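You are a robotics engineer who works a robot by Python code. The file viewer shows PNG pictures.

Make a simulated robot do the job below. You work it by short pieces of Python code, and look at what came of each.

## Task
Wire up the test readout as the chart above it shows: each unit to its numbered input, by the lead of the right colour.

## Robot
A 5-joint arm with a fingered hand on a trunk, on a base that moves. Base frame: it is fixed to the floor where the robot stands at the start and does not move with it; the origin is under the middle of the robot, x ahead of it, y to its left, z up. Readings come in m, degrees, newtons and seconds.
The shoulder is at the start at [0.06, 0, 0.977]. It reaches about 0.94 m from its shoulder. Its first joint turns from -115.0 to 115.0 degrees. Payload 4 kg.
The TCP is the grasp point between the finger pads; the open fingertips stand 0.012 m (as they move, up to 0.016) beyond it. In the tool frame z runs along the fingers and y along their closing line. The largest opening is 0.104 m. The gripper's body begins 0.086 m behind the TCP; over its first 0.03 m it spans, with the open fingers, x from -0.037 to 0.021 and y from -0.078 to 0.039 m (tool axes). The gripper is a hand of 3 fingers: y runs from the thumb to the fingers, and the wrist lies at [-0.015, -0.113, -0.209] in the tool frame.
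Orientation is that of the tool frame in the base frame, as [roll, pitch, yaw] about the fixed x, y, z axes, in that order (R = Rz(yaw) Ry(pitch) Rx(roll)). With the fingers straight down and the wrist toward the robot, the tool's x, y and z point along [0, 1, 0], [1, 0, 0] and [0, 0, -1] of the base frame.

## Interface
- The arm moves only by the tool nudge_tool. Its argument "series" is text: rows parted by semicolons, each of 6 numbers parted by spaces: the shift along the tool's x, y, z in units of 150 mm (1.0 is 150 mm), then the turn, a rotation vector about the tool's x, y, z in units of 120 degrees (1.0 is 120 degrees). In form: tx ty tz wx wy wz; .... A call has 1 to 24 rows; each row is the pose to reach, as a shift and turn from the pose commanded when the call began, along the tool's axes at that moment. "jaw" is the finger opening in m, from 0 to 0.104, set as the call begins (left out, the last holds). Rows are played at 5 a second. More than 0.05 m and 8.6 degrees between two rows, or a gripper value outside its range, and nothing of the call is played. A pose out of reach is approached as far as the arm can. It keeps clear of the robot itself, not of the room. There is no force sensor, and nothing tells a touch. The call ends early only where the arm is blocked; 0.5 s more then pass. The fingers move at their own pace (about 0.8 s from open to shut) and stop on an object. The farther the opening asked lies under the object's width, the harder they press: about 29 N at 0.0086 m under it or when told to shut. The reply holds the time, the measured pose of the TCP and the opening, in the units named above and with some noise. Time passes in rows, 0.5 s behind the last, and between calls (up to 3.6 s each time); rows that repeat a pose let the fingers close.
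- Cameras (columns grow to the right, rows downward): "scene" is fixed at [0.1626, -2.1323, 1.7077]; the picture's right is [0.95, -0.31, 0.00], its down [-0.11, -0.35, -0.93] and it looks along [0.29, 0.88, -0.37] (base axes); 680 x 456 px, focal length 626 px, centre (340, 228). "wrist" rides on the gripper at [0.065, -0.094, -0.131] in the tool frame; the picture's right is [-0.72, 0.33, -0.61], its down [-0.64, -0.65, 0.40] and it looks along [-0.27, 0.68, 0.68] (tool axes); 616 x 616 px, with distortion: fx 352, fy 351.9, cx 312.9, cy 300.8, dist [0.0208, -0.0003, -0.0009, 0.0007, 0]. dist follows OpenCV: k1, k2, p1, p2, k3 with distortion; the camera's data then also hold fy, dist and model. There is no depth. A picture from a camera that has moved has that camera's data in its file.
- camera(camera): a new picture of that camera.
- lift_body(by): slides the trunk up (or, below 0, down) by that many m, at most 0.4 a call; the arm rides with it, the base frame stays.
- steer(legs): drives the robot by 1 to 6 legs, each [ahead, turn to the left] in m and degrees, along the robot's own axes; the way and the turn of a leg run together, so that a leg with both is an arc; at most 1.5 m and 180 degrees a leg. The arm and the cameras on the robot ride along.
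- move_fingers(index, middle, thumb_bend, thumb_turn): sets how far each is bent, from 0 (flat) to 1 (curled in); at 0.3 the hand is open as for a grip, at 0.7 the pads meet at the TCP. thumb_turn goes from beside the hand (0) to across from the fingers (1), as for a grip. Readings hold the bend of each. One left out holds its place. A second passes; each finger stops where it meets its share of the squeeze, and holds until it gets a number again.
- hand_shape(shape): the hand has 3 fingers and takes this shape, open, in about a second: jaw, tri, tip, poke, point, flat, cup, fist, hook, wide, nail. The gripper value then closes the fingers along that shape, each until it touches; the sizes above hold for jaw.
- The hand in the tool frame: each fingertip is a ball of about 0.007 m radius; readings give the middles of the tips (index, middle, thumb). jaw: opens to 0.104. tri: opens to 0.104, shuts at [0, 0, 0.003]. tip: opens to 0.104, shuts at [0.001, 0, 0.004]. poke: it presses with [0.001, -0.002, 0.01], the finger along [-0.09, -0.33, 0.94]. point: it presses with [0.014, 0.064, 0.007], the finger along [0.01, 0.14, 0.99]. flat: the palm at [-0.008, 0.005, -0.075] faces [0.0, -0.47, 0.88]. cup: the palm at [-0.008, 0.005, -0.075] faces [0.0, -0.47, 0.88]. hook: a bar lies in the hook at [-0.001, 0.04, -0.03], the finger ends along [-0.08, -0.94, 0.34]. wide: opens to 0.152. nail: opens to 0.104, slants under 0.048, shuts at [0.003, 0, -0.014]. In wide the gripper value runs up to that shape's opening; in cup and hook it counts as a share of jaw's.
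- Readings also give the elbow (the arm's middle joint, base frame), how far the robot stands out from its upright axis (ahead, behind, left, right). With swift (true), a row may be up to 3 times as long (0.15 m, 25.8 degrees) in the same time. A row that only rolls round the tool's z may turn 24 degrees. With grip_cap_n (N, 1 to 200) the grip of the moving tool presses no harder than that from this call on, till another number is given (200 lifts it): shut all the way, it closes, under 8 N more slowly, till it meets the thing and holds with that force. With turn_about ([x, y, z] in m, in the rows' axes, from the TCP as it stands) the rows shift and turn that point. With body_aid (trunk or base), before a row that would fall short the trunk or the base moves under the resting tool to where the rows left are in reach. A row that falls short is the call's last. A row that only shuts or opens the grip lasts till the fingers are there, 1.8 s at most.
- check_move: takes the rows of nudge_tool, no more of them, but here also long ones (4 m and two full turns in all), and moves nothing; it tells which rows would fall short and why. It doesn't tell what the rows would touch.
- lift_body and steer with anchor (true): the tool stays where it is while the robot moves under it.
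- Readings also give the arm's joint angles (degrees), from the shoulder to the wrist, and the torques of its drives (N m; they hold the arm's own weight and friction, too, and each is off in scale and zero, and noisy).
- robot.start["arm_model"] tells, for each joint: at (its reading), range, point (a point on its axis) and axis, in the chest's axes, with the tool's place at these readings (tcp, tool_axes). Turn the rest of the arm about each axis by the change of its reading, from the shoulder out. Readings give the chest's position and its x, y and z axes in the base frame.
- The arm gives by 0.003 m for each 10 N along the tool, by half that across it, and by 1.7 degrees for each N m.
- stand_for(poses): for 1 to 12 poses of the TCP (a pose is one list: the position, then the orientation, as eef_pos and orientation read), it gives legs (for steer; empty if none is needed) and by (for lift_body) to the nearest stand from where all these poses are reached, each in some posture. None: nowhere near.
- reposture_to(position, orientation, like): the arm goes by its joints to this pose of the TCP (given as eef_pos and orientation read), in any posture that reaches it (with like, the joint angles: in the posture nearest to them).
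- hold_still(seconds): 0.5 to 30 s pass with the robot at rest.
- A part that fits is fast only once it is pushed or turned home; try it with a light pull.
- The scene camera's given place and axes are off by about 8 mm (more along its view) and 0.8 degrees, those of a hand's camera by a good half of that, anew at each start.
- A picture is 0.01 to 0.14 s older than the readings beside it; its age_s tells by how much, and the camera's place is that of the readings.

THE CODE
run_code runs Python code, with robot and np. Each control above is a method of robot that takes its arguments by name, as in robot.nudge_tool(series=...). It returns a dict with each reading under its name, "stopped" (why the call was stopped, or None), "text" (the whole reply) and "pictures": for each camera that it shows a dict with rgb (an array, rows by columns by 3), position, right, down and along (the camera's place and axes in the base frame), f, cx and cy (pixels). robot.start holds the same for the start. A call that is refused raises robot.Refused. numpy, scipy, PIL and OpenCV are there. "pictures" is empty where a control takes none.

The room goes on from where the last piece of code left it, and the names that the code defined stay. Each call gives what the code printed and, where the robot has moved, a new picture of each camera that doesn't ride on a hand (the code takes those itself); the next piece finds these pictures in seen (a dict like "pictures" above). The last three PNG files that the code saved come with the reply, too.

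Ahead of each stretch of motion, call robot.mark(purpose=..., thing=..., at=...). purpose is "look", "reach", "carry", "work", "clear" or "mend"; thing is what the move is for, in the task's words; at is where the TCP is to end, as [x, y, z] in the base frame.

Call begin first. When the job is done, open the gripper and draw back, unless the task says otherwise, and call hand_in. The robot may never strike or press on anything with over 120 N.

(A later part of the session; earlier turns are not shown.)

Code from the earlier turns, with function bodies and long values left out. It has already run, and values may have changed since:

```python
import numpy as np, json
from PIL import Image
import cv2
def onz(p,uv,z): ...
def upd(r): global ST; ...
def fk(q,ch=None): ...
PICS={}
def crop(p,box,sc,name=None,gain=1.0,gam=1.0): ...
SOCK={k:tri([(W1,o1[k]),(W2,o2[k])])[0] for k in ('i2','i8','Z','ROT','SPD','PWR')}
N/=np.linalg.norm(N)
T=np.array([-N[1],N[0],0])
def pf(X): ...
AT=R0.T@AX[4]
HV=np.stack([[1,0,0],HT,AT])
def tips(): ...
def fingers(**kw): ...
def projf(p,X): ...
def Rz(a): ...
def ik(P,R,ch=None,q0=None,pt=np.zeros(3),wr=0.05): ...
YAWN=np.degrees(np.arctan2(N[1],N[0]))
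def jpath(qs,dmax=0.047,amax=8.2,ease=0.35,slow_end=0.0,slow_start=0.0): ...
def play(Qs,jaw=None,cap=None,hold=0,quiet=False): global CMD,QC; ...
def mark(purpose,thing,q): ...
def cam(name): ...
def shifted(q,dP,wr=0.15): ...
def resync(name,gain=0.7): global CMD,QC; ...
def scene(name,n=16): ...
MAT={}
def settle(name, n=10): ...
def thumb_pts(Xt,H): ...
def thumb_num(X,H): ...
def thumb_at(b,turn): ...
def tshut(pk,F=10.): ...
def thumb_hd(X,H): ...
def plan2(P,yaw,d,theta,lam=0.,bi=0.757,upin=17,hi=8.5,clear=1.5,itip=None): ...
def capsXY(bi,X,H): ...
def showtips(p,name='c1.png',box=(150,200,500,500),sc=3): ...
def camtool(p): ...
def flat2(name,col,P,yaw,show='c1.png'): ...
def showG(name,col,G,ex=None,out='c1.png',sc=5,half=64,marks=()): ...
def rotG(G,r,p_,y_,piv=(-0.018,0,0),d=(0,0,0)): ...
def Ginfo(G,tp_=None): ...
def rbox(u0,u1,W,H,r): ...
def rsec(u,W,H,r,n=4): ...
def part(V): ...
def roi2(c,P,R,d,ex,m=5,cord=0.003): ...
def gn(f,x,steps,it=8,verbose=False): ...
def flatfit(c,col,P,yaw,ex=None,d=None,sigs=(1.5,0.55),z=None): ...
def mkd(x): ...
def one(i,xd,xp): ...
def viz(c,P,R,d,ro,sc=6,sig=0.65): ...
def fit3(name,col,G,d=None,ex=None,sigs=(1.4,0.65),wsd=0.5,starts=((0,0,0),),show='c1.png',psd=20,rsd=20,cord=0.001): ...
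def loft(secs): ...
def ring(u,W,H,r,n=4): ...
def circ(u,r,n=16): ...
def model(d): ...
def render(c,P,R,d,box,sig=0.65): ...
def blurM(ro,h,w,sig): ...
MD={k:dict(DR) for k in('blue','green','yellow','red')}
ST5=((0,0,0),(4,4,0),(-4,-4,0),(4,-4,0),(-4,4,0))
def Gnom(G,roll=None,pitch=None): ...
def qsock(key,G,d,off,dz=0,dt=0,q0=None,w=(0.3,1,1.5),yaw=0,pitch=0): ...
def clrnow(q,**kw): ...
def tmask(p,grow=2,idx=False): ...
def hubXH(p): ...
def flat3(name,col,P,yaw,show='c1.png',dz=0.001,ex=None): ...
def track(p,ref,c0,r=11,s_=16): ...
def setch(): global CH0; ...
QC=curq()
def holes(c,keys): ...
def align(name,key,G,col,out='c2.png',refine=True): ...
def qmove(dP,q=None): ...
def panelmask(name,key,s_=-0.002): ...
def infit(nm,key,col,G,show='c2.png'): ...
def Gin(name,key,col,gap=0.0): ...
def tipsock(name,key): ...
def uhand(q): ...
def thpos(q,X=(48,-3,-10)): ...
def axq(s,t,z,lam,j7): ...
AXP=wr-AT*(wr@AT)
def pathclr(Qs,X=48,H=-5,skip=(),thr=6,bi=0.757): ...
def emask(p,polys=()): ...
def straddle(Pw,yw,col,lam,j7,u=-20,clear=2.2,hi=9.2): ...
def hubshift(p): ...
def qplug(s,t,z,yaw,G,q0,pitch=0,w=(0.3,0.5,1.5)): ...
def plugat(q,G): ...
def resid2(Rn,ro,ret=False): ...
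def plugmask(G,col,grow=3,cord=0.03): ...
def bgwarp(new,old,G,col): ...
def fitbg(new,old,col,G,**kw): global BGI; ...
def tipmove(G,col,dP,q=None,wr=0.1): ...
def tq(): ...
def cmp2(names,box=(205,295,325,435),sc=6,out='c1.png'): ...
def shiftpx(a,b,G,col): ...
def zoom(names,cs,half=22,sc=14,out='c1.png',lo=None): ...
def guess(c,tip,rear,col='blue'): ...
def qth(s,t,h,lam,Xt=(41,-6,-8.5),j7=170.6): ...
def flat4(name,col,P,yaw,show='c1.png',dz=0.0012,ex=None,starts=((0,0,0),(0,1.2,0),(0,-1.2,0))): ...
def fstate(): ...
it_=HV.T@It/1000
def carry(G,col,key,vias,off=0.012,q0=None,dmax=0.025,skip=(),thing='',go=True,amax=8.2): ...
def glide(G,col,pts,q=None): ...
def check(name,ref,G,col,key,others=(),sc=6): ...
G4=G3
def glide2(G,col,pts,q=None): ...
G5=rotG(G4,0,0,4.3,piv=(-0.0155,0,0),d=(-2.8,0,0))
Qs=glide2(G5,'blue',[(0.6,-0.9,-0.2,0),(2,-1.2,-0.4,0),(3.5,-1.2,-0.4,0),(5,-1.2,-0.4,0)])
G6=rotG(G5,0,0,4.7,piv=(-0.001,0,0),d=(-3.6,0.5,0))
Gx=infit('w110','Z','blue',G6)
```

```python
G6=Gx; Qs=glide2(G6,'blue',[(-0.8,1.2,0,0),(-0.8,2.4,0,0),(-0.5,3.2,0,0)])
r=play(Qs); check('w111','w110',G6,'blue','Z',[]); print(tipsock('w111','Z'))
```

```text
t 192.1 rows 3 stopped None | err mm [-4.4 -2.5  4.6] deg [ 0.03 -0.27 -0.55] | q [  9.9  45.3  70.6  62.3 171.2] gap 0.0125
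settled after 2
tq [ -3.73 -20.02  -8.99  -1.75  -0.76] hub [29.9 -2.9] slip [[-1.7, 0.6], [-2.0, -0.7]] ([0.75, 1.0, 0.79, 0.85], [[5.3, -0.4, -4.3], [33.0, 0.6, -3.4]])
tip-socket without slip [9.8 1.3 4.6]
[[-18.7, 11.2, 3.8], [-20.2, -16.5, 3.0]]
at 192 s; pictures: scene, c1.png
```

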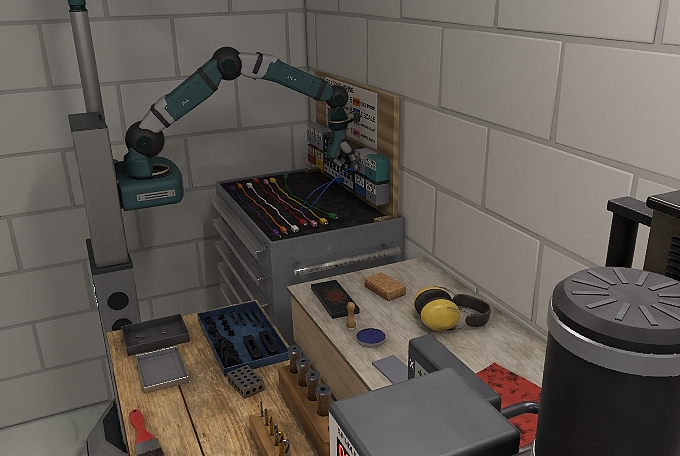

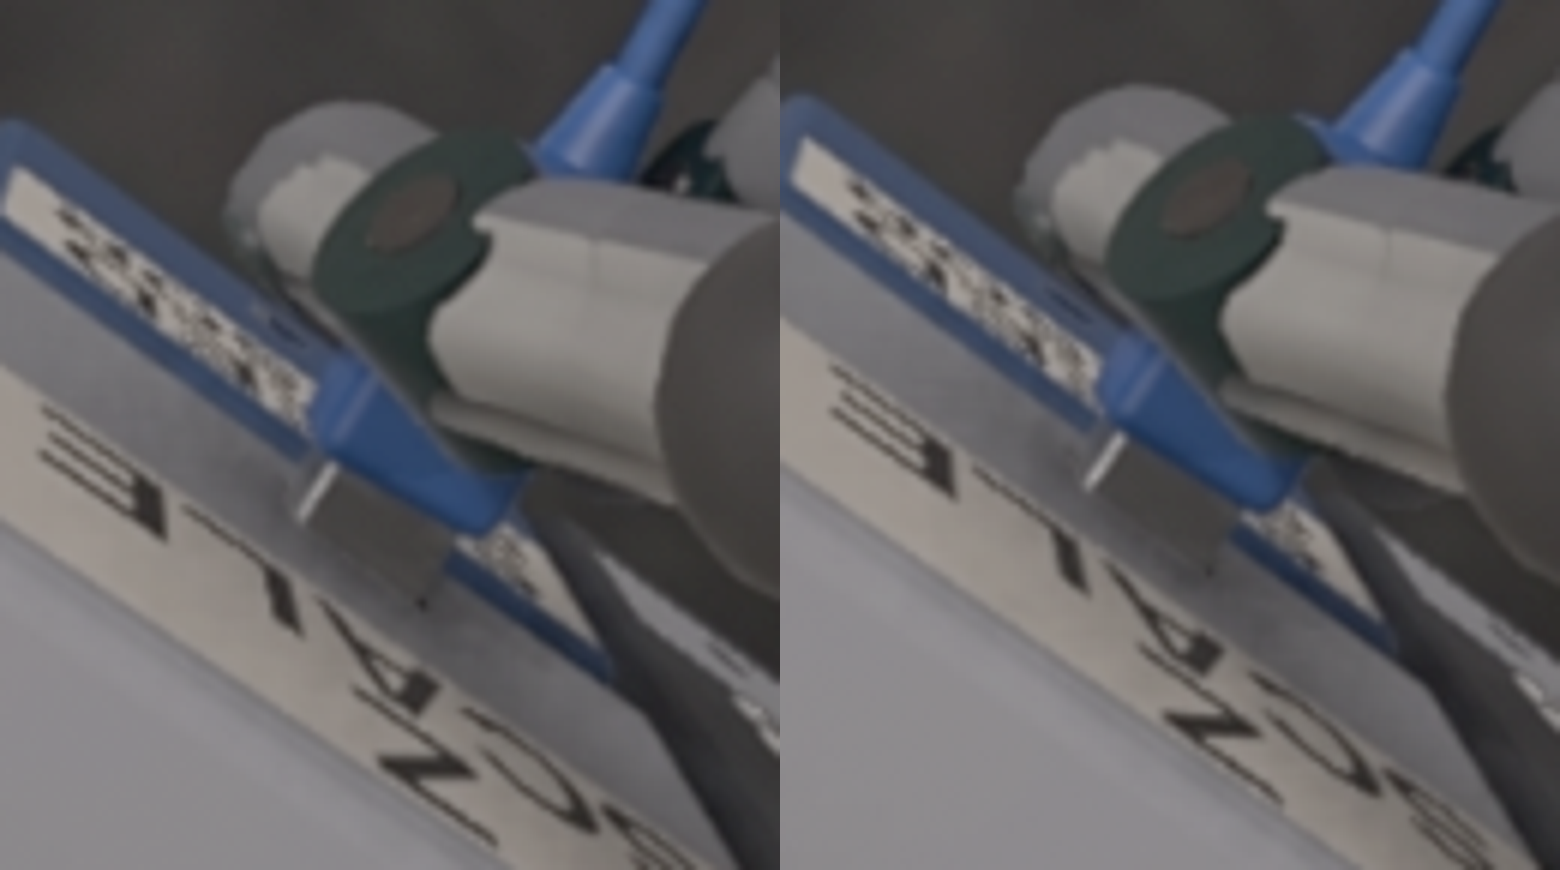

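```python
Qs=glide2(G6,'blue',[(-2,-0.5,1.2,0),(-3.8,-1.0,2.4,0)]); r=play(Qs); print(tq())
r=fingers(thumb_bend=0.702,thumb_turn=0.66)
p=settle('w112'); print(tq(),hubXH(p),tipsock('w112','Z')); cmp2(['w111','w112'],box=(195,270,335,425),sc=6)
```

```text
t 192.8 rows 2 stopped None | err mm [-0.9 -1.8  1.5] deg [ 0.03 -0.27 -0.3 ] | q [ 10.1  45.   71.   62.2 170.8] gap 0.0119
[ -2.72 -20.57  -6.96  -0.31  -0.54]
bend [0.75, 1.0, 0.69, 0.57] stopped None gap 0.0439 
 tips tool [[4.1, -2.6, -3.2], [-10.1, -7.4, -57.3], [61.6, -11.1, -11.8]] 
 XHD [[4.1, -0.2, -4.1], [-10.1, 28.6, -50.2], [61.6, -1.8, -16.1]]
[  1.56 -22.11  -7.58  -0.33  -0.23] [61.9  4.6] [[-17.2, 13.9, 2.0], [-16.5, -43.6, 14.3]]
at 194 s; pictures: scene, c1.png
```

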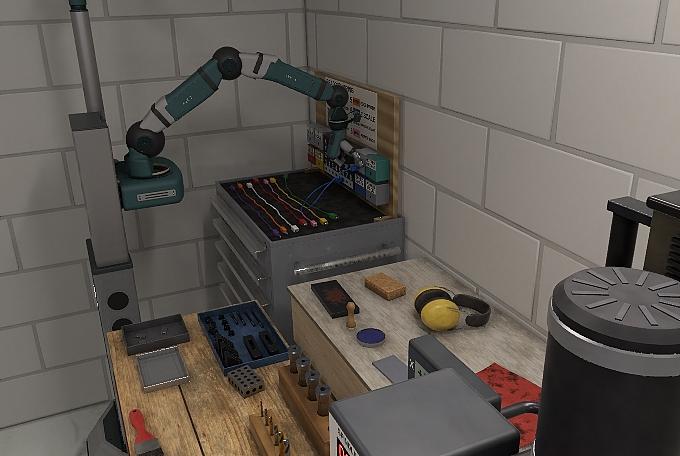

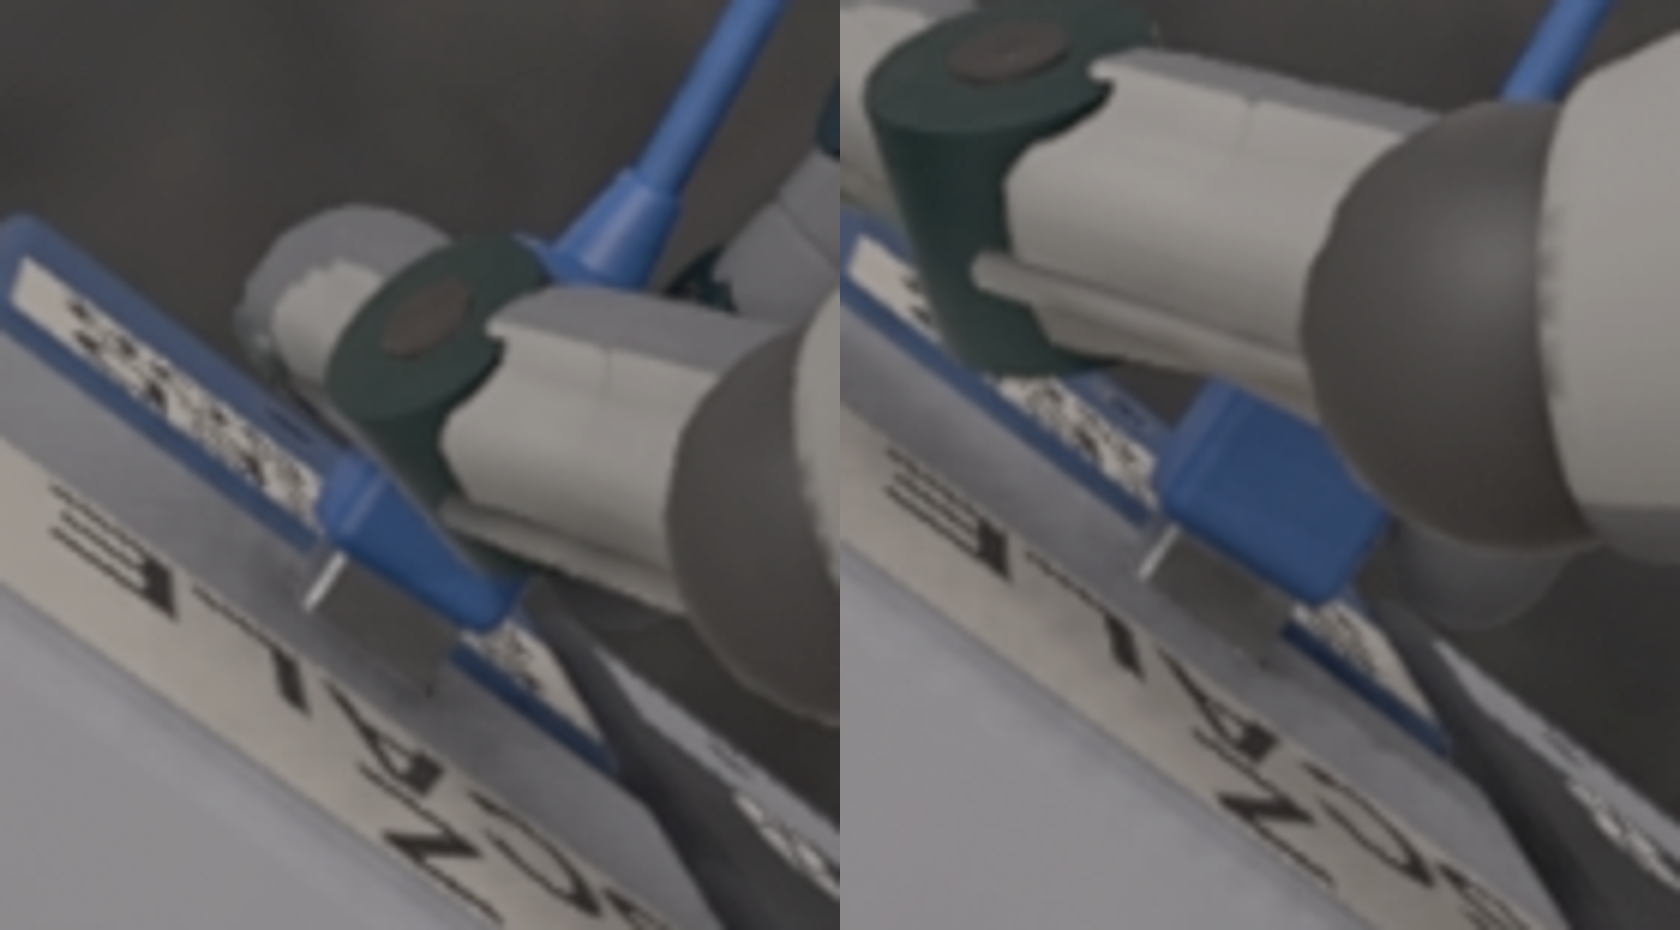

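```python
def idxpath(key,pts,pt=None,q=None,R=None):
    "rows that put the index tip at (s,t,z) mm from the socket, the hand keeping its attitude"
    q=QC if q is None else q; pt=it_ if pt is None else pt; R=fk(q)[1] if R is None else R; out=[]
    for a,b,c_ in pts: q=ik(SOCK[key]+(a*N+b*T+np.array([0,0,c_]))/1000,R,q0=q,pt=pt,wr=0.03)[0]; out.append(q)
    return out
resync('w112'); it_=HV.T@np.array([4.6,-0.8,-4.8])/1000
Qs=idxpath('Z',[(-21,15,1.5),(-31,14.5,1.2),(-41,13,1),(-44,10,1),(-42,8.8,1),(-39,8.8,1),(-36.5,9.2,1),(-34,9.8,1),(-32,10.2,1),(-30,10.4,1)])
mark('work','blue plug into Z SCALE',Qs[-1]); r=play(Qs); print(tq(),fstate())
p=settle('w113'); print(tipsock('w113','Z')); cmp2(['w112','w113'],box=(185,270,335,435),sc=6)
```

```text
t 196.5 rows 10 stopped None | err mm [-5.4 -0.6 -0.1] deg [ 0.04  0.28 -0.13] | q [ 10.4  42.7  75.7  60.3 170.3] gap 0.0221
[  0.1  -24.57 -12.09  -2.69  -0.45] ([0.76, 1.0, 0.74, 0.74], [[4.7, -1.5, -7.9], [42.1, -6.4, -8.2]])
settled after 5
[[-34.8, 10.5, 4.4], [-30.5, -27.0, 4.9]]
at 197 s; pictures: scene, c1.png
```

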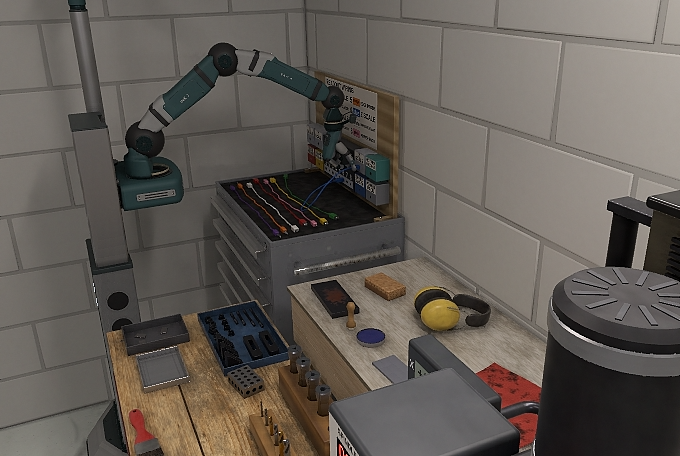

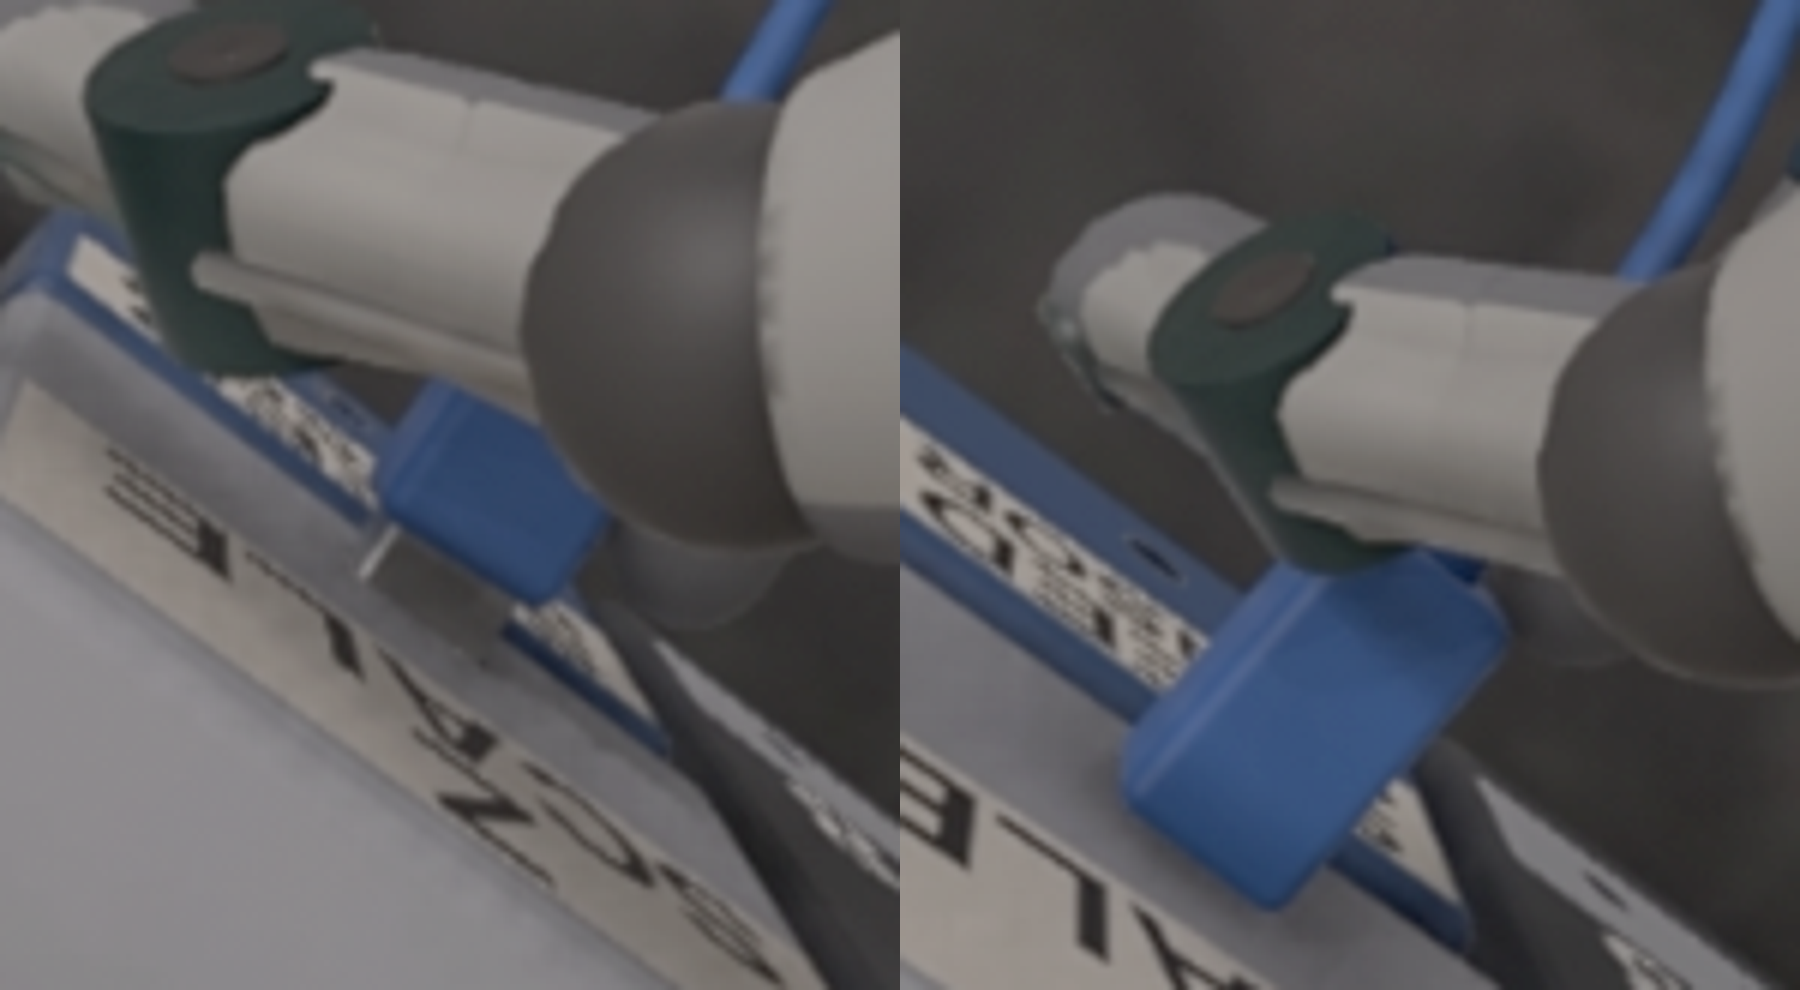

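```python
def seat(name,key,col,others=(),gap0=0.001,show='c2.png',yaw=0):
    "gap (mm) between a plugged body and the face, from the body's outline"
    c=cam(name); d=dict(MD[col]); d['Ln']=0.0021; d['Wn']=d['Hn']=0.003; ex=tmask(PICS[name],2); S=SOCK[key]
    po=lambda x:(S-x[0]/1000*N+x[1]/1000*T,Rz(YAWN+x[2])); x=np.array([gap0*1000,0,yaw])
    for sig in (1.5,0.7):
        ro=roi2(c,*po(x),d,ex,m=6 if sig>1 else 4); x,cost,sd=gn(lambda x:resid2(render(c,*po(x),d,ro['box'],sig),ro),x,[.2,.2,.6])
    print(key,'gap %.1f  t %.1f  yaw %.1f'%tuple(x),'rms %.1f'%np.sqrt(cost/ro['I'].size)); holes(c,others)
    if show: Image.fromarray(viz(c,*po(x),d,ro,sc=6)).save(show)
    return x
seat('w113','Z','blue',['ROT','SPD','PWR']); seat('w77','i6','blue',['i5','i7','i4'],show='c3.png'); seat('w113','i6','blue',['i7','i8'],show=None)
```

```text
Z gap 2.1  t 0.5  yaw -3.2 rms 14.5
ROT [ 63.3 289.4] [1.13 1.66] [ 0.9  1.  12.5  8.1]
SPD [226.7 362.1] [0.42 0.68] [0.3 1.1 6.5 8.4]
PWR [117.1 281.4] [0.55 0.86] [0.7 1.2 5.8 8.4]
i6 gap -0.1  t 0.3  yaw 0.2 rms 12.9
i5 [257.3 467.4] [0.82 0.25] [ 0.5 -0.2  7.2  8.4]
i7 [143.8 409.6] [0.8  0.23] [ 0.4 -0.2 13.3  5.1]
i4 [306.  492.5] [0.9  0.08] [ 0.7 -0.4 13.   8.8]
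i6 gap -0.3  t 0.6  yaw 0.6 rms 15.7
i7 [332.  440.2] [0.72 0.69] [ 0.5  0.5 14.1  4.3]
i8 [301.6 417.6] [0.58 0.55] [0.4 0.4 6.3 8.4]
at 197 s; pictures: c2.png, c3.png
```

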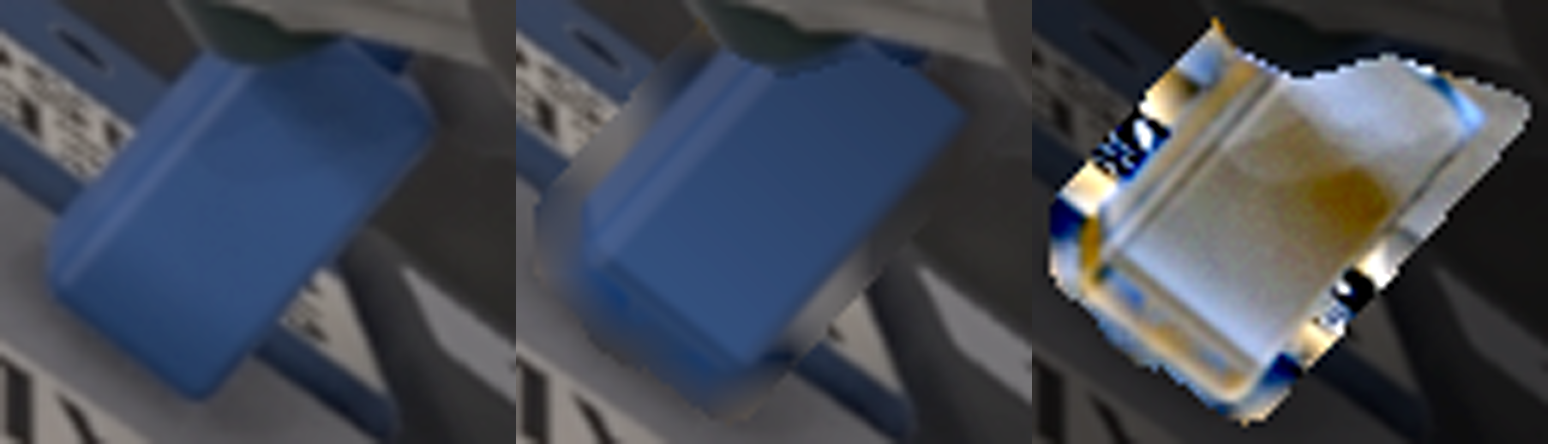

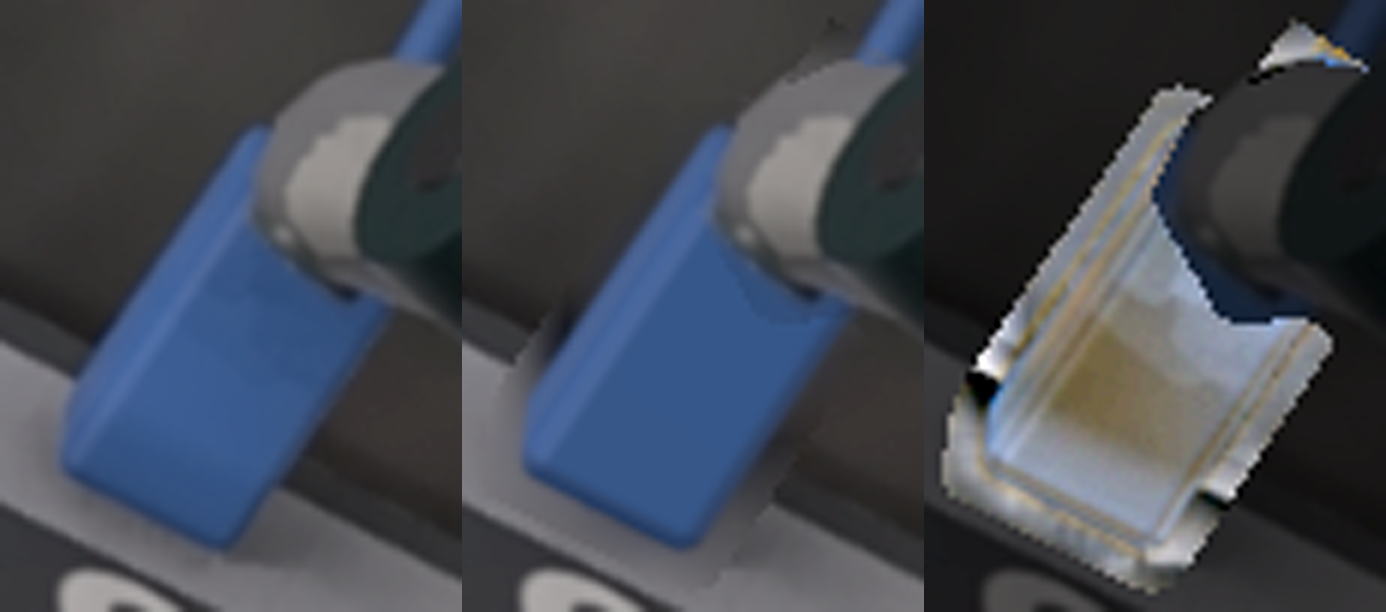

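```python
def seat(name,key,col,others=(),gaps=(-0.5,0.8,2.2),show='c2.png'):
    "gap (mm) between a plugged body and the face, from the body's outline"
    c=cam(name); d=dict(MD[col]); d['Ln']=0.0003; d['lt']=0.0001; d['bv']=0.00002; d['tp']=0.0001; d['Wn']=d['Hn']=0.003; ex=tmask(PICS[name],2); S=SOCK[key]
    po=lambda x:(S-x[0]/1000*N+x[1]/1000*T,Rz(YAWN+x[2])); ro=roi2(c,*po([0.3,0.4,0]),d,ex,m=5); res=[]
    for g in gaps:
        x,cost,sd=gn(lambda x:resid2(render(c,*po(x),d,ro['box'],0.8),ro),[g,0.4,0],[.2,.2,.6],it=10); res.append((cost,x))
    cost,x=min(res,key=lambda a:a[0]); print(key,'gap %.1f  t %.1f  yaw %.1f'%tuple(x),'rms %.1f'%np.sqrt(cost/ro['I'].size),[(round(a/cost,3),b.round(1).tolist()) for a,b in res]); holes(c,others)
    if show: Image.fromarray(viz(c,*po(x),d,ro,sc=5)).save(show)
    return x
seat('w113','Z','blue',show=None)
Qs=idxpath('Z',[(-29,9.6,0.5),(-27.5,9.2,0.2)]); r=play(Qs); print(tq(),fstate())
p=settle('w114'); seat('w114','Z','blue',['ROT','SPD'],show=None); print(tipsock('w114','Z'))
Qs=idxpath('Z',[(-33,10,1),(-40,12,3),(-48,16,10)]); mark('clear','blue lead',Qs[-1]); r=play(Qs)
p=settle('w115'); seat('w115','Z','blue',['ROT','SPD']); crop(p,(0,0,616,616),2,'c1.png',gam=0.7)
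```

```text
Z gap 2.5  t 0.3  yaw -3.2 rms 14.3 [(np.float64(1.013), [-0.3, 0.3, -2.7]), (np.float64(1.013), [1.0, 0.2, -3.0]), (np.float64(1.0), [2.5, 0.3, -3.2])]
t 197.7 rows 2 stopped None | err mm [-4.9 -0.4  1.2] deg [-0.01  0.13 -0.18] | q [ 10.5  43.1  74.8  60.6 170.3] gap 0.0227
[  0.15 -22.48 -10.8   -2.69  -0.48] ([0.74, 1.0, 0.74, 0.75], [[4.8, -0.5, -3.3], [42.1, -6.4, -8.2]])
Z gap 3.7  t -0.2  yaw 0.8 rms 14.4 [(np.float64(1.034), [0.2, -0.1, 1.3]), (np.float64(1.02), [1.8, -0.1, 1.2]), (np.float64(1.0), [3.7, -0.2, 0.8])]
ROT [ 72.1 284.2] [-1.9   1.58] [ 0.7  3.5 12.4  7.8]
SPD [231.2 358.5] [-1.28  0.7 ] [-1.4  5.1  5.8  8.4]
[[-32.3, 9.5, 0.3], [-27.1, -27.9, 5.6]]
t 198.8 rows 3 stopped None | err mm [-1.1 -0.4  0.1] deg [-0.01 -0.22  0.02] | q [ 10.2  39.1  80.3  58.8 170.4] gap 0.0219
settled after 3
Z gap -0.3  t -0.5  yaw 0.0 rms 12.0 [(np.float64(1.0), [-0.3, -0.5, 0.0]), (np.float64(1.0), [-0.3, -0.5, 0.0]), (np.float64(1.001), [-0.3, -0.5, 0.1])]
ROT [ 37.7 304. ] [-1.26 -1.04] [-0.6 -0.2 12.7  8.3]
SPD [208.3 368.8] [-0.77 -0.52] [-0.7  0.1  7.   8.4]
at 199 s; pictures: scene, c2.png, c1.png
```

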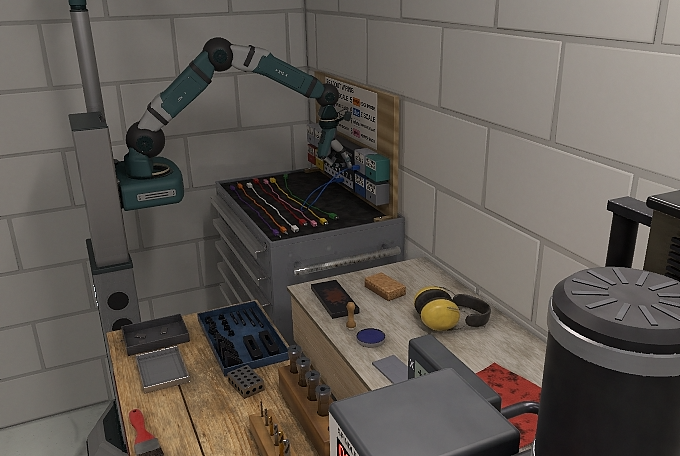

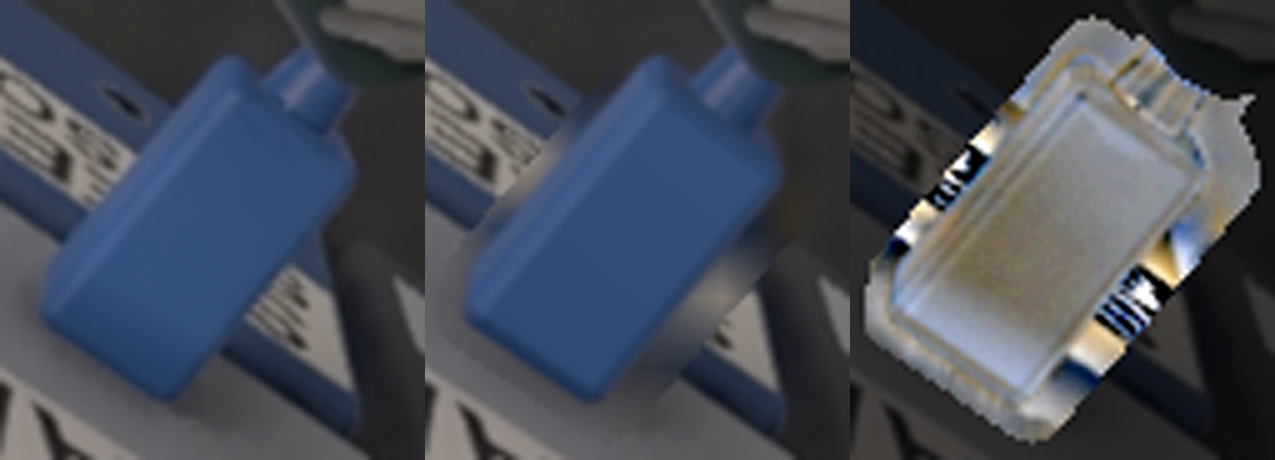

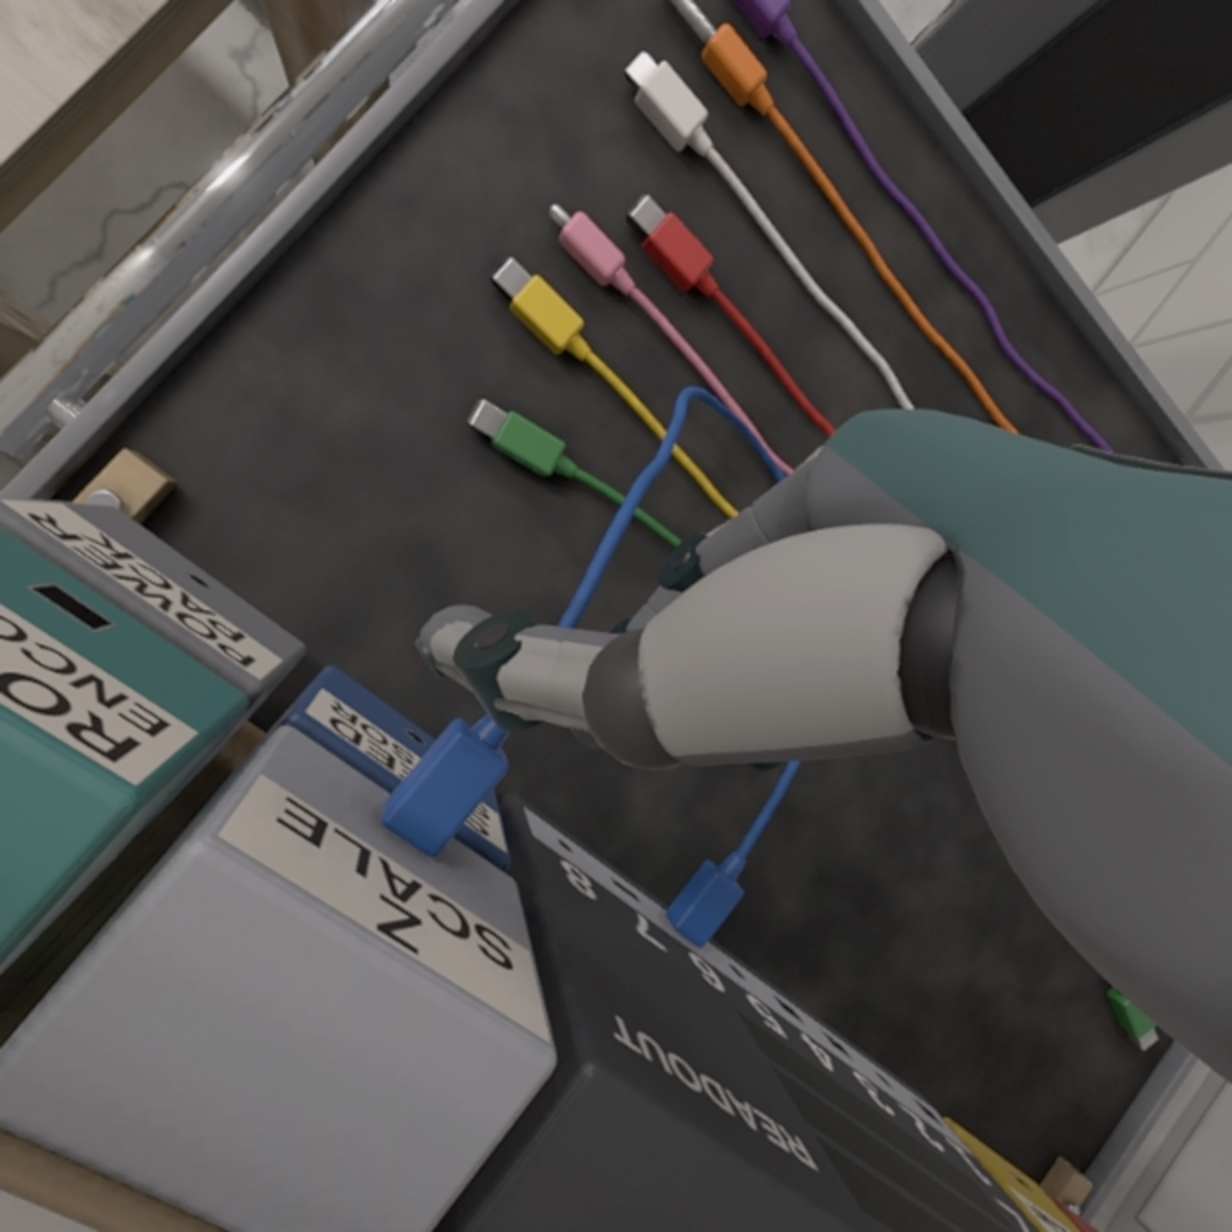

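```python
PLUG=['i6','Z']; MAT.pop('blueL',None)
cs=scene('s52'); crop(cs,(270,130,400,230),9,'c2.png',gam=0.7); c=cam('w115')
a=cs['rgb'].astype(float); bl=cv2.GaussianBlur((a[...,2]-a[...,0])/(a.mean(2)+15),(0,0),0.5).astype(np.float32)
for uv in [(287,310),(298,284),(310,258),(325,234),(337,215),(342,199),(352,197),(372,213),(390,238)]:
    zs=np.arange(0.96,1.125,0.002); X=np.array([onz(c,np.array(uv,float),z) for z in zs]); q=projf(cs,X).astype(np.float32); v=cv2.remap(bl,q[None,:,0],q[None,:,1],cv2.INTER_LINEAR)[0]
    pk=[i for i in range(1,len(v)-1) if v[i]>=v[i-1] and v[i]>v[i+1] and v[i]>0.15]; print(uv,[(pf(X[i]).round(3).tolist(),round(float(v[i]),2)) for i in pk])
for k,col in (('greenR','green'),('yellowR','yellow'),('redR','red')):
    G,MAT[k]=flat4('w115',col,*MAT[k],show=None)
```

```text
(287, 310) [([-0.065, -0.314, 1.072], 0.95), ([-0.064, -0.32, 1.098], 0.44), ([-0.064, -0.322, 1.106], 0.47)]
(298, 284) [([-0.081, -0.32, 1.074], 0.92), ([-0.078, -0.325, 1.1], 0.38)]
(310, 258) [([-0.096, -0.325, 1.08], 0.84)]
(325, 234) [([-0.116, -0.325, 1.066], 0.68), ([-0.114, -0.327, 1.076], 0.58)]
(337, 215) [([-0.143, -0.321, 1.03], 0.47), ([-0.14, -0.323, 1.038], 0.53), ([-0.137, -0.324, 1.046], 0.53), ([-0.132, -0.327, 1.062], 0.74)]
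(342, 199) [([-0.158, -0.324, 1.018], 0.51), ([-0.157, -0.325, 1.022], 0.47), ([-0.154, -0.326, 1.03], 0.45), ([-0.151, -0.327, 1.036], 0.48), ([-0.148, -0.328, 1.044], 0.48), ([-0.142, -0.331, 1.062], 0.51), ([-0.138, -0.332, 1.07], 0.39)]
(352, 197) [([-0.172, -0.317, 1.002], 0.45), ([-0.169, -0.318, 1.008], 0.41), ([-0.15, -0.325, 1.054], 0.53), ([-0.146, -0.327, 1.064], 0.48)]
(372, 213) [([-0.186, -0.289, 0.974], 0.25), ([-0.159, -0.305, 1.04], 0.42), ([-0.155, -0.306, 1.048], 0.42)]
(390, 238) [([-0.184, -0.258, 0.968], 0.52), ([-0.175, -0.265, 0.99], 0.53), ([-0.172, -0.268, 0.998], 0.52), ([-0.17, -0.27, 1.004], 0.48), ([-0.167, -0.272, 1.01], 0.47), ([-0.164, -0.275, 1.018], 0.44), ([-0.162, -0.276, 1.022], 0.43), ([-0.161, -0.277, 1.026], 0.44)]
flat [-0.1109 -0.3696] yaw -78.2 moved [ 0.1 -0.5] 0.4 rms 13.9
theta 167.7 nose down 0.7 left side down 1.7 front XHD [ 69.   65.3 146.2] index [-49.5  73.8 153.5] thumb [-12.8  71.2 156.4]
flat [-0.1604 -0.3992] yaw -90.1 moved [ 0.7 -0.4] -0.2 rms 12.9
theta 179.6 nose down 0.3 left side down 1.8 front XHD [ 99.1 114.6 144.8] index [-93.4 111.6 153.5] thumb [-56.8 116.6 156.4]
flat [-0.2227 -0.3754] yaw -89.6 moved [ 1.  -0.3] -0.1 rms 12.9
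theta 179.1 nose down 0.3 left side down 1.8 front XHD [ 75.8 177.1 142.8] index [-68.2 174.5 153.5] thumb [-31.7 179.2 156.4]
at 199 s; pictures: c2.png
```

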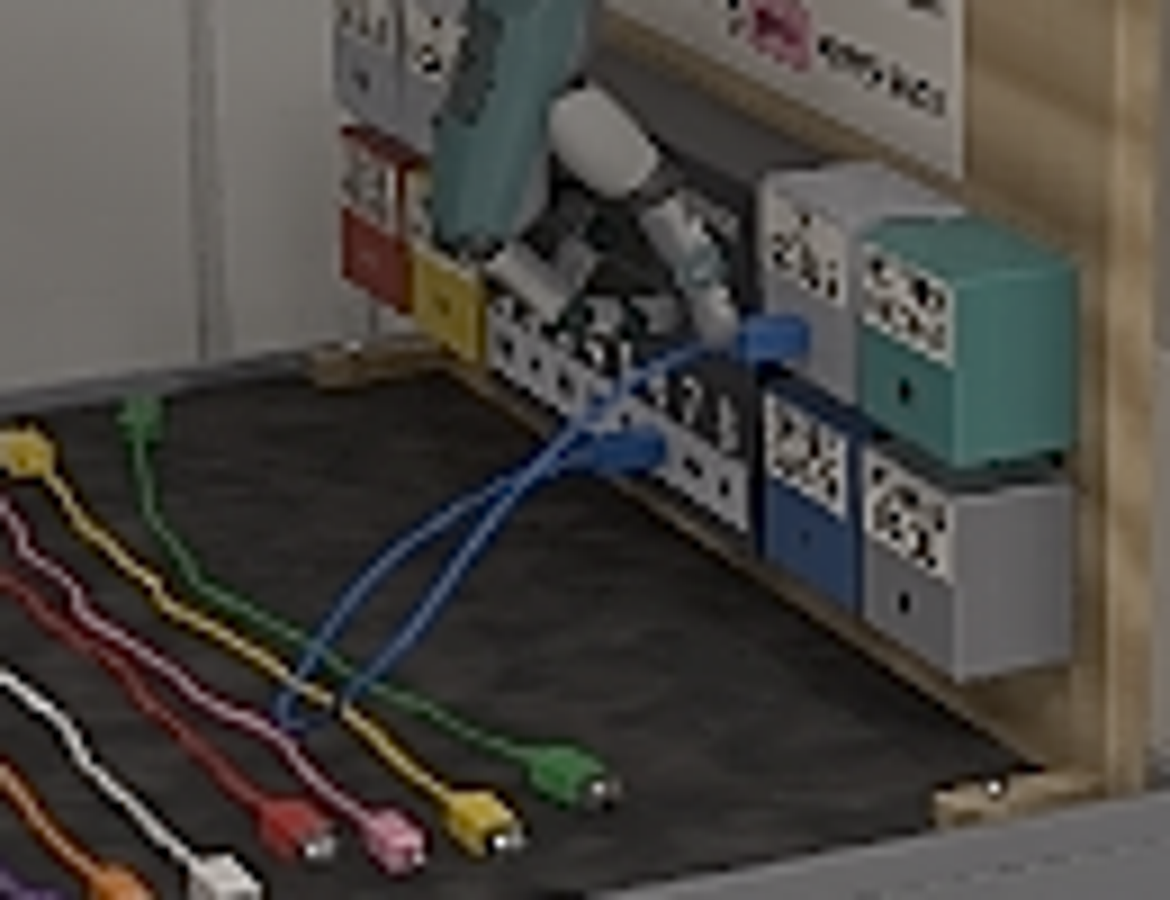

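```python
It=np.array([5.0,-1.2,-5.4]); it_=HV.T@It/1000
def pickq(k,col,theta=82,lam=0,u=20,clear=1.8,hi=8.5):
    P_,y_=MAT[k]; return plan2(P_,y_,MD[col],theta,lam,upin=u,hi=hi,clear=clear,itip=It)['q']
qg=pickq('greenR','green'); qh=shifted(qg,[0,0,0.017]); qr=shifted(qg,[0,0,0.03]-0.06*T-0.012*N); print(qg.round(1))
a=pf(fk(qr)[0]+fk(qr)[1]@AXP); print(a.round(3))
Qs=jpath([QC,axq(-0.105,-0.33,1.155,0,150),axq(-0.125,-0.40,1.15,0,20),axq(a[0]-0.005,a[1]-0.012,1.09,0,-90),qr,qh],slow_start=0.012,slow_end=0.012)
print(len(Qs),pathclr(Qs,42,-6,thr=12))
mark('reach','green lead, right plug',qg); r=play(Qs); print(fstate(),tq())
p=settle('w116'); G,MAT['greenR']=flat4('w116','green',*MAT['greenR']); print(hubXH(p)); crop(p,(0,0,616,616),1.5,'c2.png',gam=0.7)
```

```text
[  12.4   55.5   77.6   47.  -106.2]
[-0.094 -0.369  0.993]
38 [(4.9, 'flange', 'boot Z', 37), (7.3, 'idx1', 'greenR', 36), (7.8, 'idx1', 'boot Z', 0), (8.8, 'idx2', 'greenR', 36), (10.9, 'th1', 'greenR', 37), (11.3, 'idx1', 'greenR.nose', 35)]
t 202.9 rows 19 stopped None | err mm [-0.8 -0.9 -0.4] deg [-0.12 -0.27 -0.1 ] | q [22.4 36.6 78.5 64.6 14.3] gap 0.0219
t 207.0 rows 19 stopped None | err mm [-1.6 -0.7  0.3] deg [-0.04 -0.2  -0.32] | q [  12.5   53.2   78.6   48.  -105.9] gap 0.0219
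([0.75, 1.0, 0.74, 0.75], [[5.6, -1.0, -5.6], [42.1, -6.4, -8.2]]) [  0.61 -23.05  -6.42  -0.34  -0.22]
flat [-0.1114 -0.3686] yaw -78.1 moved [-1.1 -0.4] 0.1 rms 12.7
theta 81.6 nose down 0.1 left side down 0.2 front XHD [ 17.1 -22.6  12.7] index [-19.7  14.5  18.3] thumb [-19.8 -22.4  20.7]
[41.6 -4.8]
at 207 s; pictures: scene, c1.png, c2.png
```

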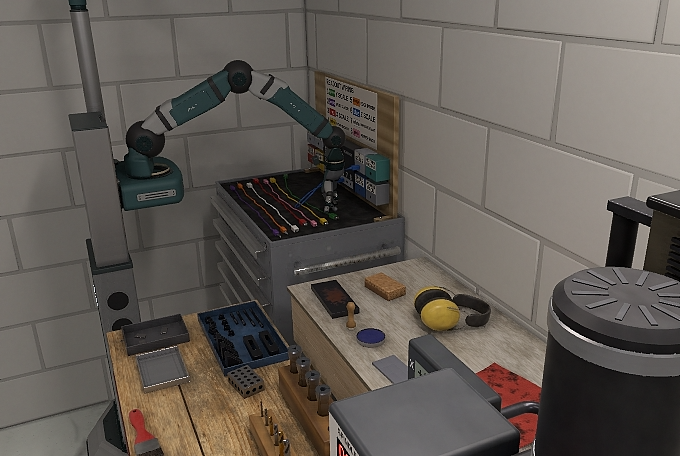

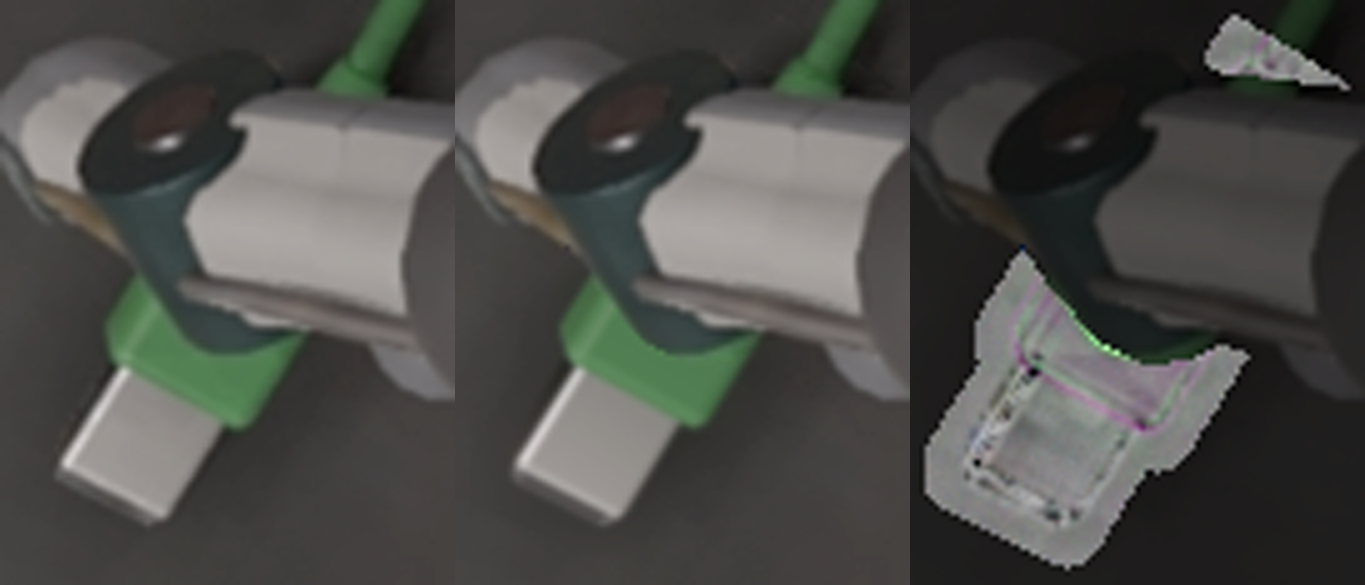

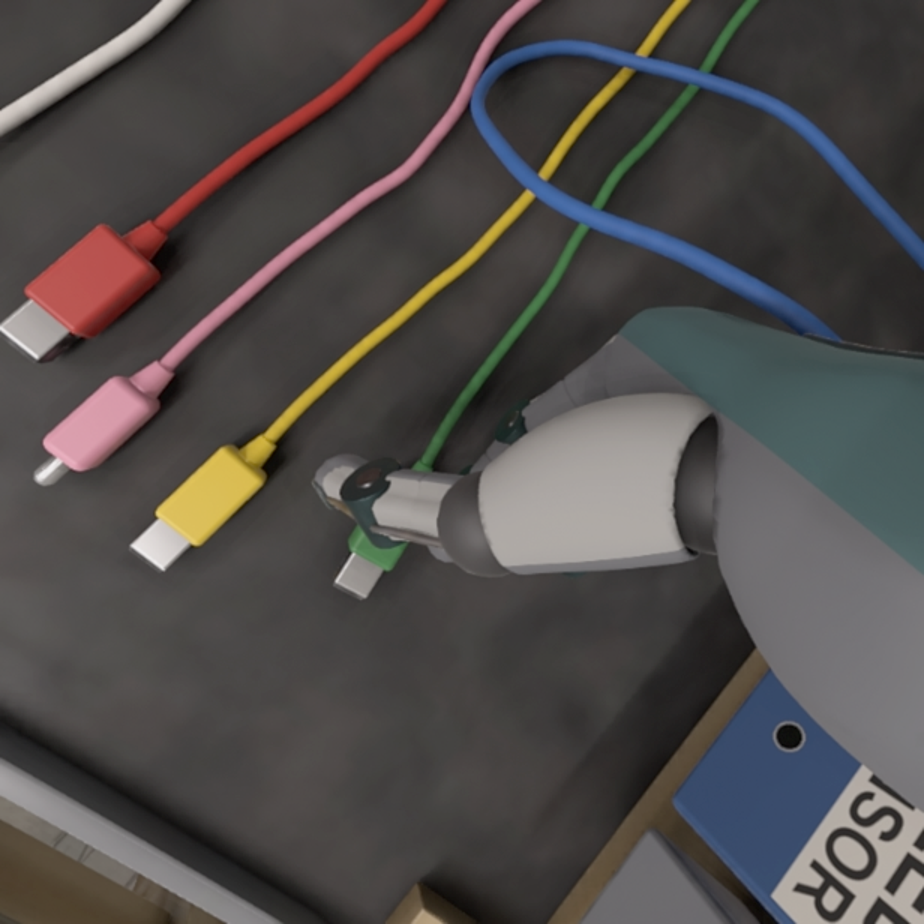

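```python
NP=[116]
def nx(): NP[0]+=1; return 'w%d'%NP[0]
def last(): return 'w%d'%NP[0]
def descend(k,col,theta=82,lam=0,u=20,clear=1.8,hi=8.5,show='c1.png'):
    resync(last()); qg=pickq(k,col,theta,lam,u,clear,hi); Qs=jpath([QC,shifted(qg,[0,0,0.008]),qg],dmax=0.008); print(qg.round(1),pathclr(Qs,42,-5,thr=2.5))
    play(Qs); print(tq(),fstate()); n=nx(); p=settle(n); G,MAT[k]=flat4(n,col,*MAT[k],show=show); print(hubXH(p)); return G
def close(G,col,turn=0.793,show='c1.png',wait=0.6):
    fingers(thumb_turn=turn); upd(robot.hold_still(seconds=wait)); print(fstate(),tq()); n=nx(); p=settle(n); print('hub',hubXH(p))
    u=HV@G[1][:,0]; th=np.degrees(np.arctan2(-u[1],-u[0])); return fit3(n,col,rotG(G,0,0,(th-88)*0.8,d=(-1,2.2,0)),starts=ST5[:3],show=show)
def lift(G,col,thing,h=0.010):
    ref=last(); qa=shifted(QC,[0,0,h]); mark('carry',thing,qa); play(jpath([QC,qa],dmax=0.005)); print(fstate()); n=nx(); p=settle(n)
    print('hub',hubXH(p),'slip',shiftpx(ref,n,G,col)); G2=fit3(n,col,G,starts=ST5[:3]); cmp2([ref,n],out='c2.png',box=(195,290,325,435),sc=5); return G2
G=descend('greenR','green',show=None)
tp_=tips(); idx=G[1].T@(tp_[0]-G[0])*1000
if 14.6<idx[1]<17.5 and 0.8<idx[2]<3.4:
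    G1=close(G,'green',show=None); a=G1[1].T@AT
    if abs(np.degrees(np.arcsin(a[1])))<8: G2=lift(G1,'green','green lead to input 1')
```

```text
[  12.4   55.3   77.8   46.8 -106.2] [(0.6, 'idx1', 'greenR', 2), (1.4, 'th1', 'mat', 3), (1.7, 'idx1', 'mat', 3), (2.4, 'th1', 'greenR', 3)]
t 208.2 rows 4 stopped None | err mm [ 0.2 -0.5  0.5] deg [ 0.05 -0.09  0.1 ] | q [  12.4   55.2   77.9   46.8 -106.3] gap 0.0219
[  0.73 -22.73  -6.67  -0.28  -0.21] ([0.75, 1.0, 0.74, 0.75], [[5.6, -1.0, -5.6], [42.1, -6.4, -8.2]])
settled after 12
flat [-0.111  -0.3686] yaw -78.1 moved [0.1 0.4] 0.0 rms 11.3
theta 82.1 nose down -0.0 left side down 0.1 front XHD [ 17.8 -23.3  -3.9] index [-20.4  15.1   1.8] thumb [-20.1 -21.8   4.3]
[41.6 -4.8]
bend [0.75, 1.0, 0.72, 0.81] stopped None gap 0.013 
 tips tool [[5.2, -4.0, -3.3], [-10.1, -7.4, -57.3], [31.0, -8.9, -0.1]] 
 XHD [[5.2, -1.2, -5.0], [-10.1, 28.6, -50.2], [31.0, -7.0, -5.4]]
([0.74, 1.0, 0.7, 0.83], [[6.8, 0.2, -4.0], [29.7, -15.2, -8.9]]) [  1.46 -21.09  -5.83  -0.16  -0.2 ]
settled after 3
hub [ 31.2 -12.2]
fit3 [ -1.    0.1   0.1 -11.  -12.7  -5.6] sd [0.1 0.2 0.4 1.2 1.5 0.5] rms 17.25 [(np.float64(17.25), [-11.9, -10.7, -4.8]), (np.float64(17.33), [-8.1, -4.7, -3.5])]
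theta 92.3 nose down -12.8 left side down 10.8 front XHD [ 18.9 -20.7  -7.9] index [-21.8  10.8   3. ] thumb [ -4.7 -11.2  -0.1]
at 210 s; pictures: scene
```

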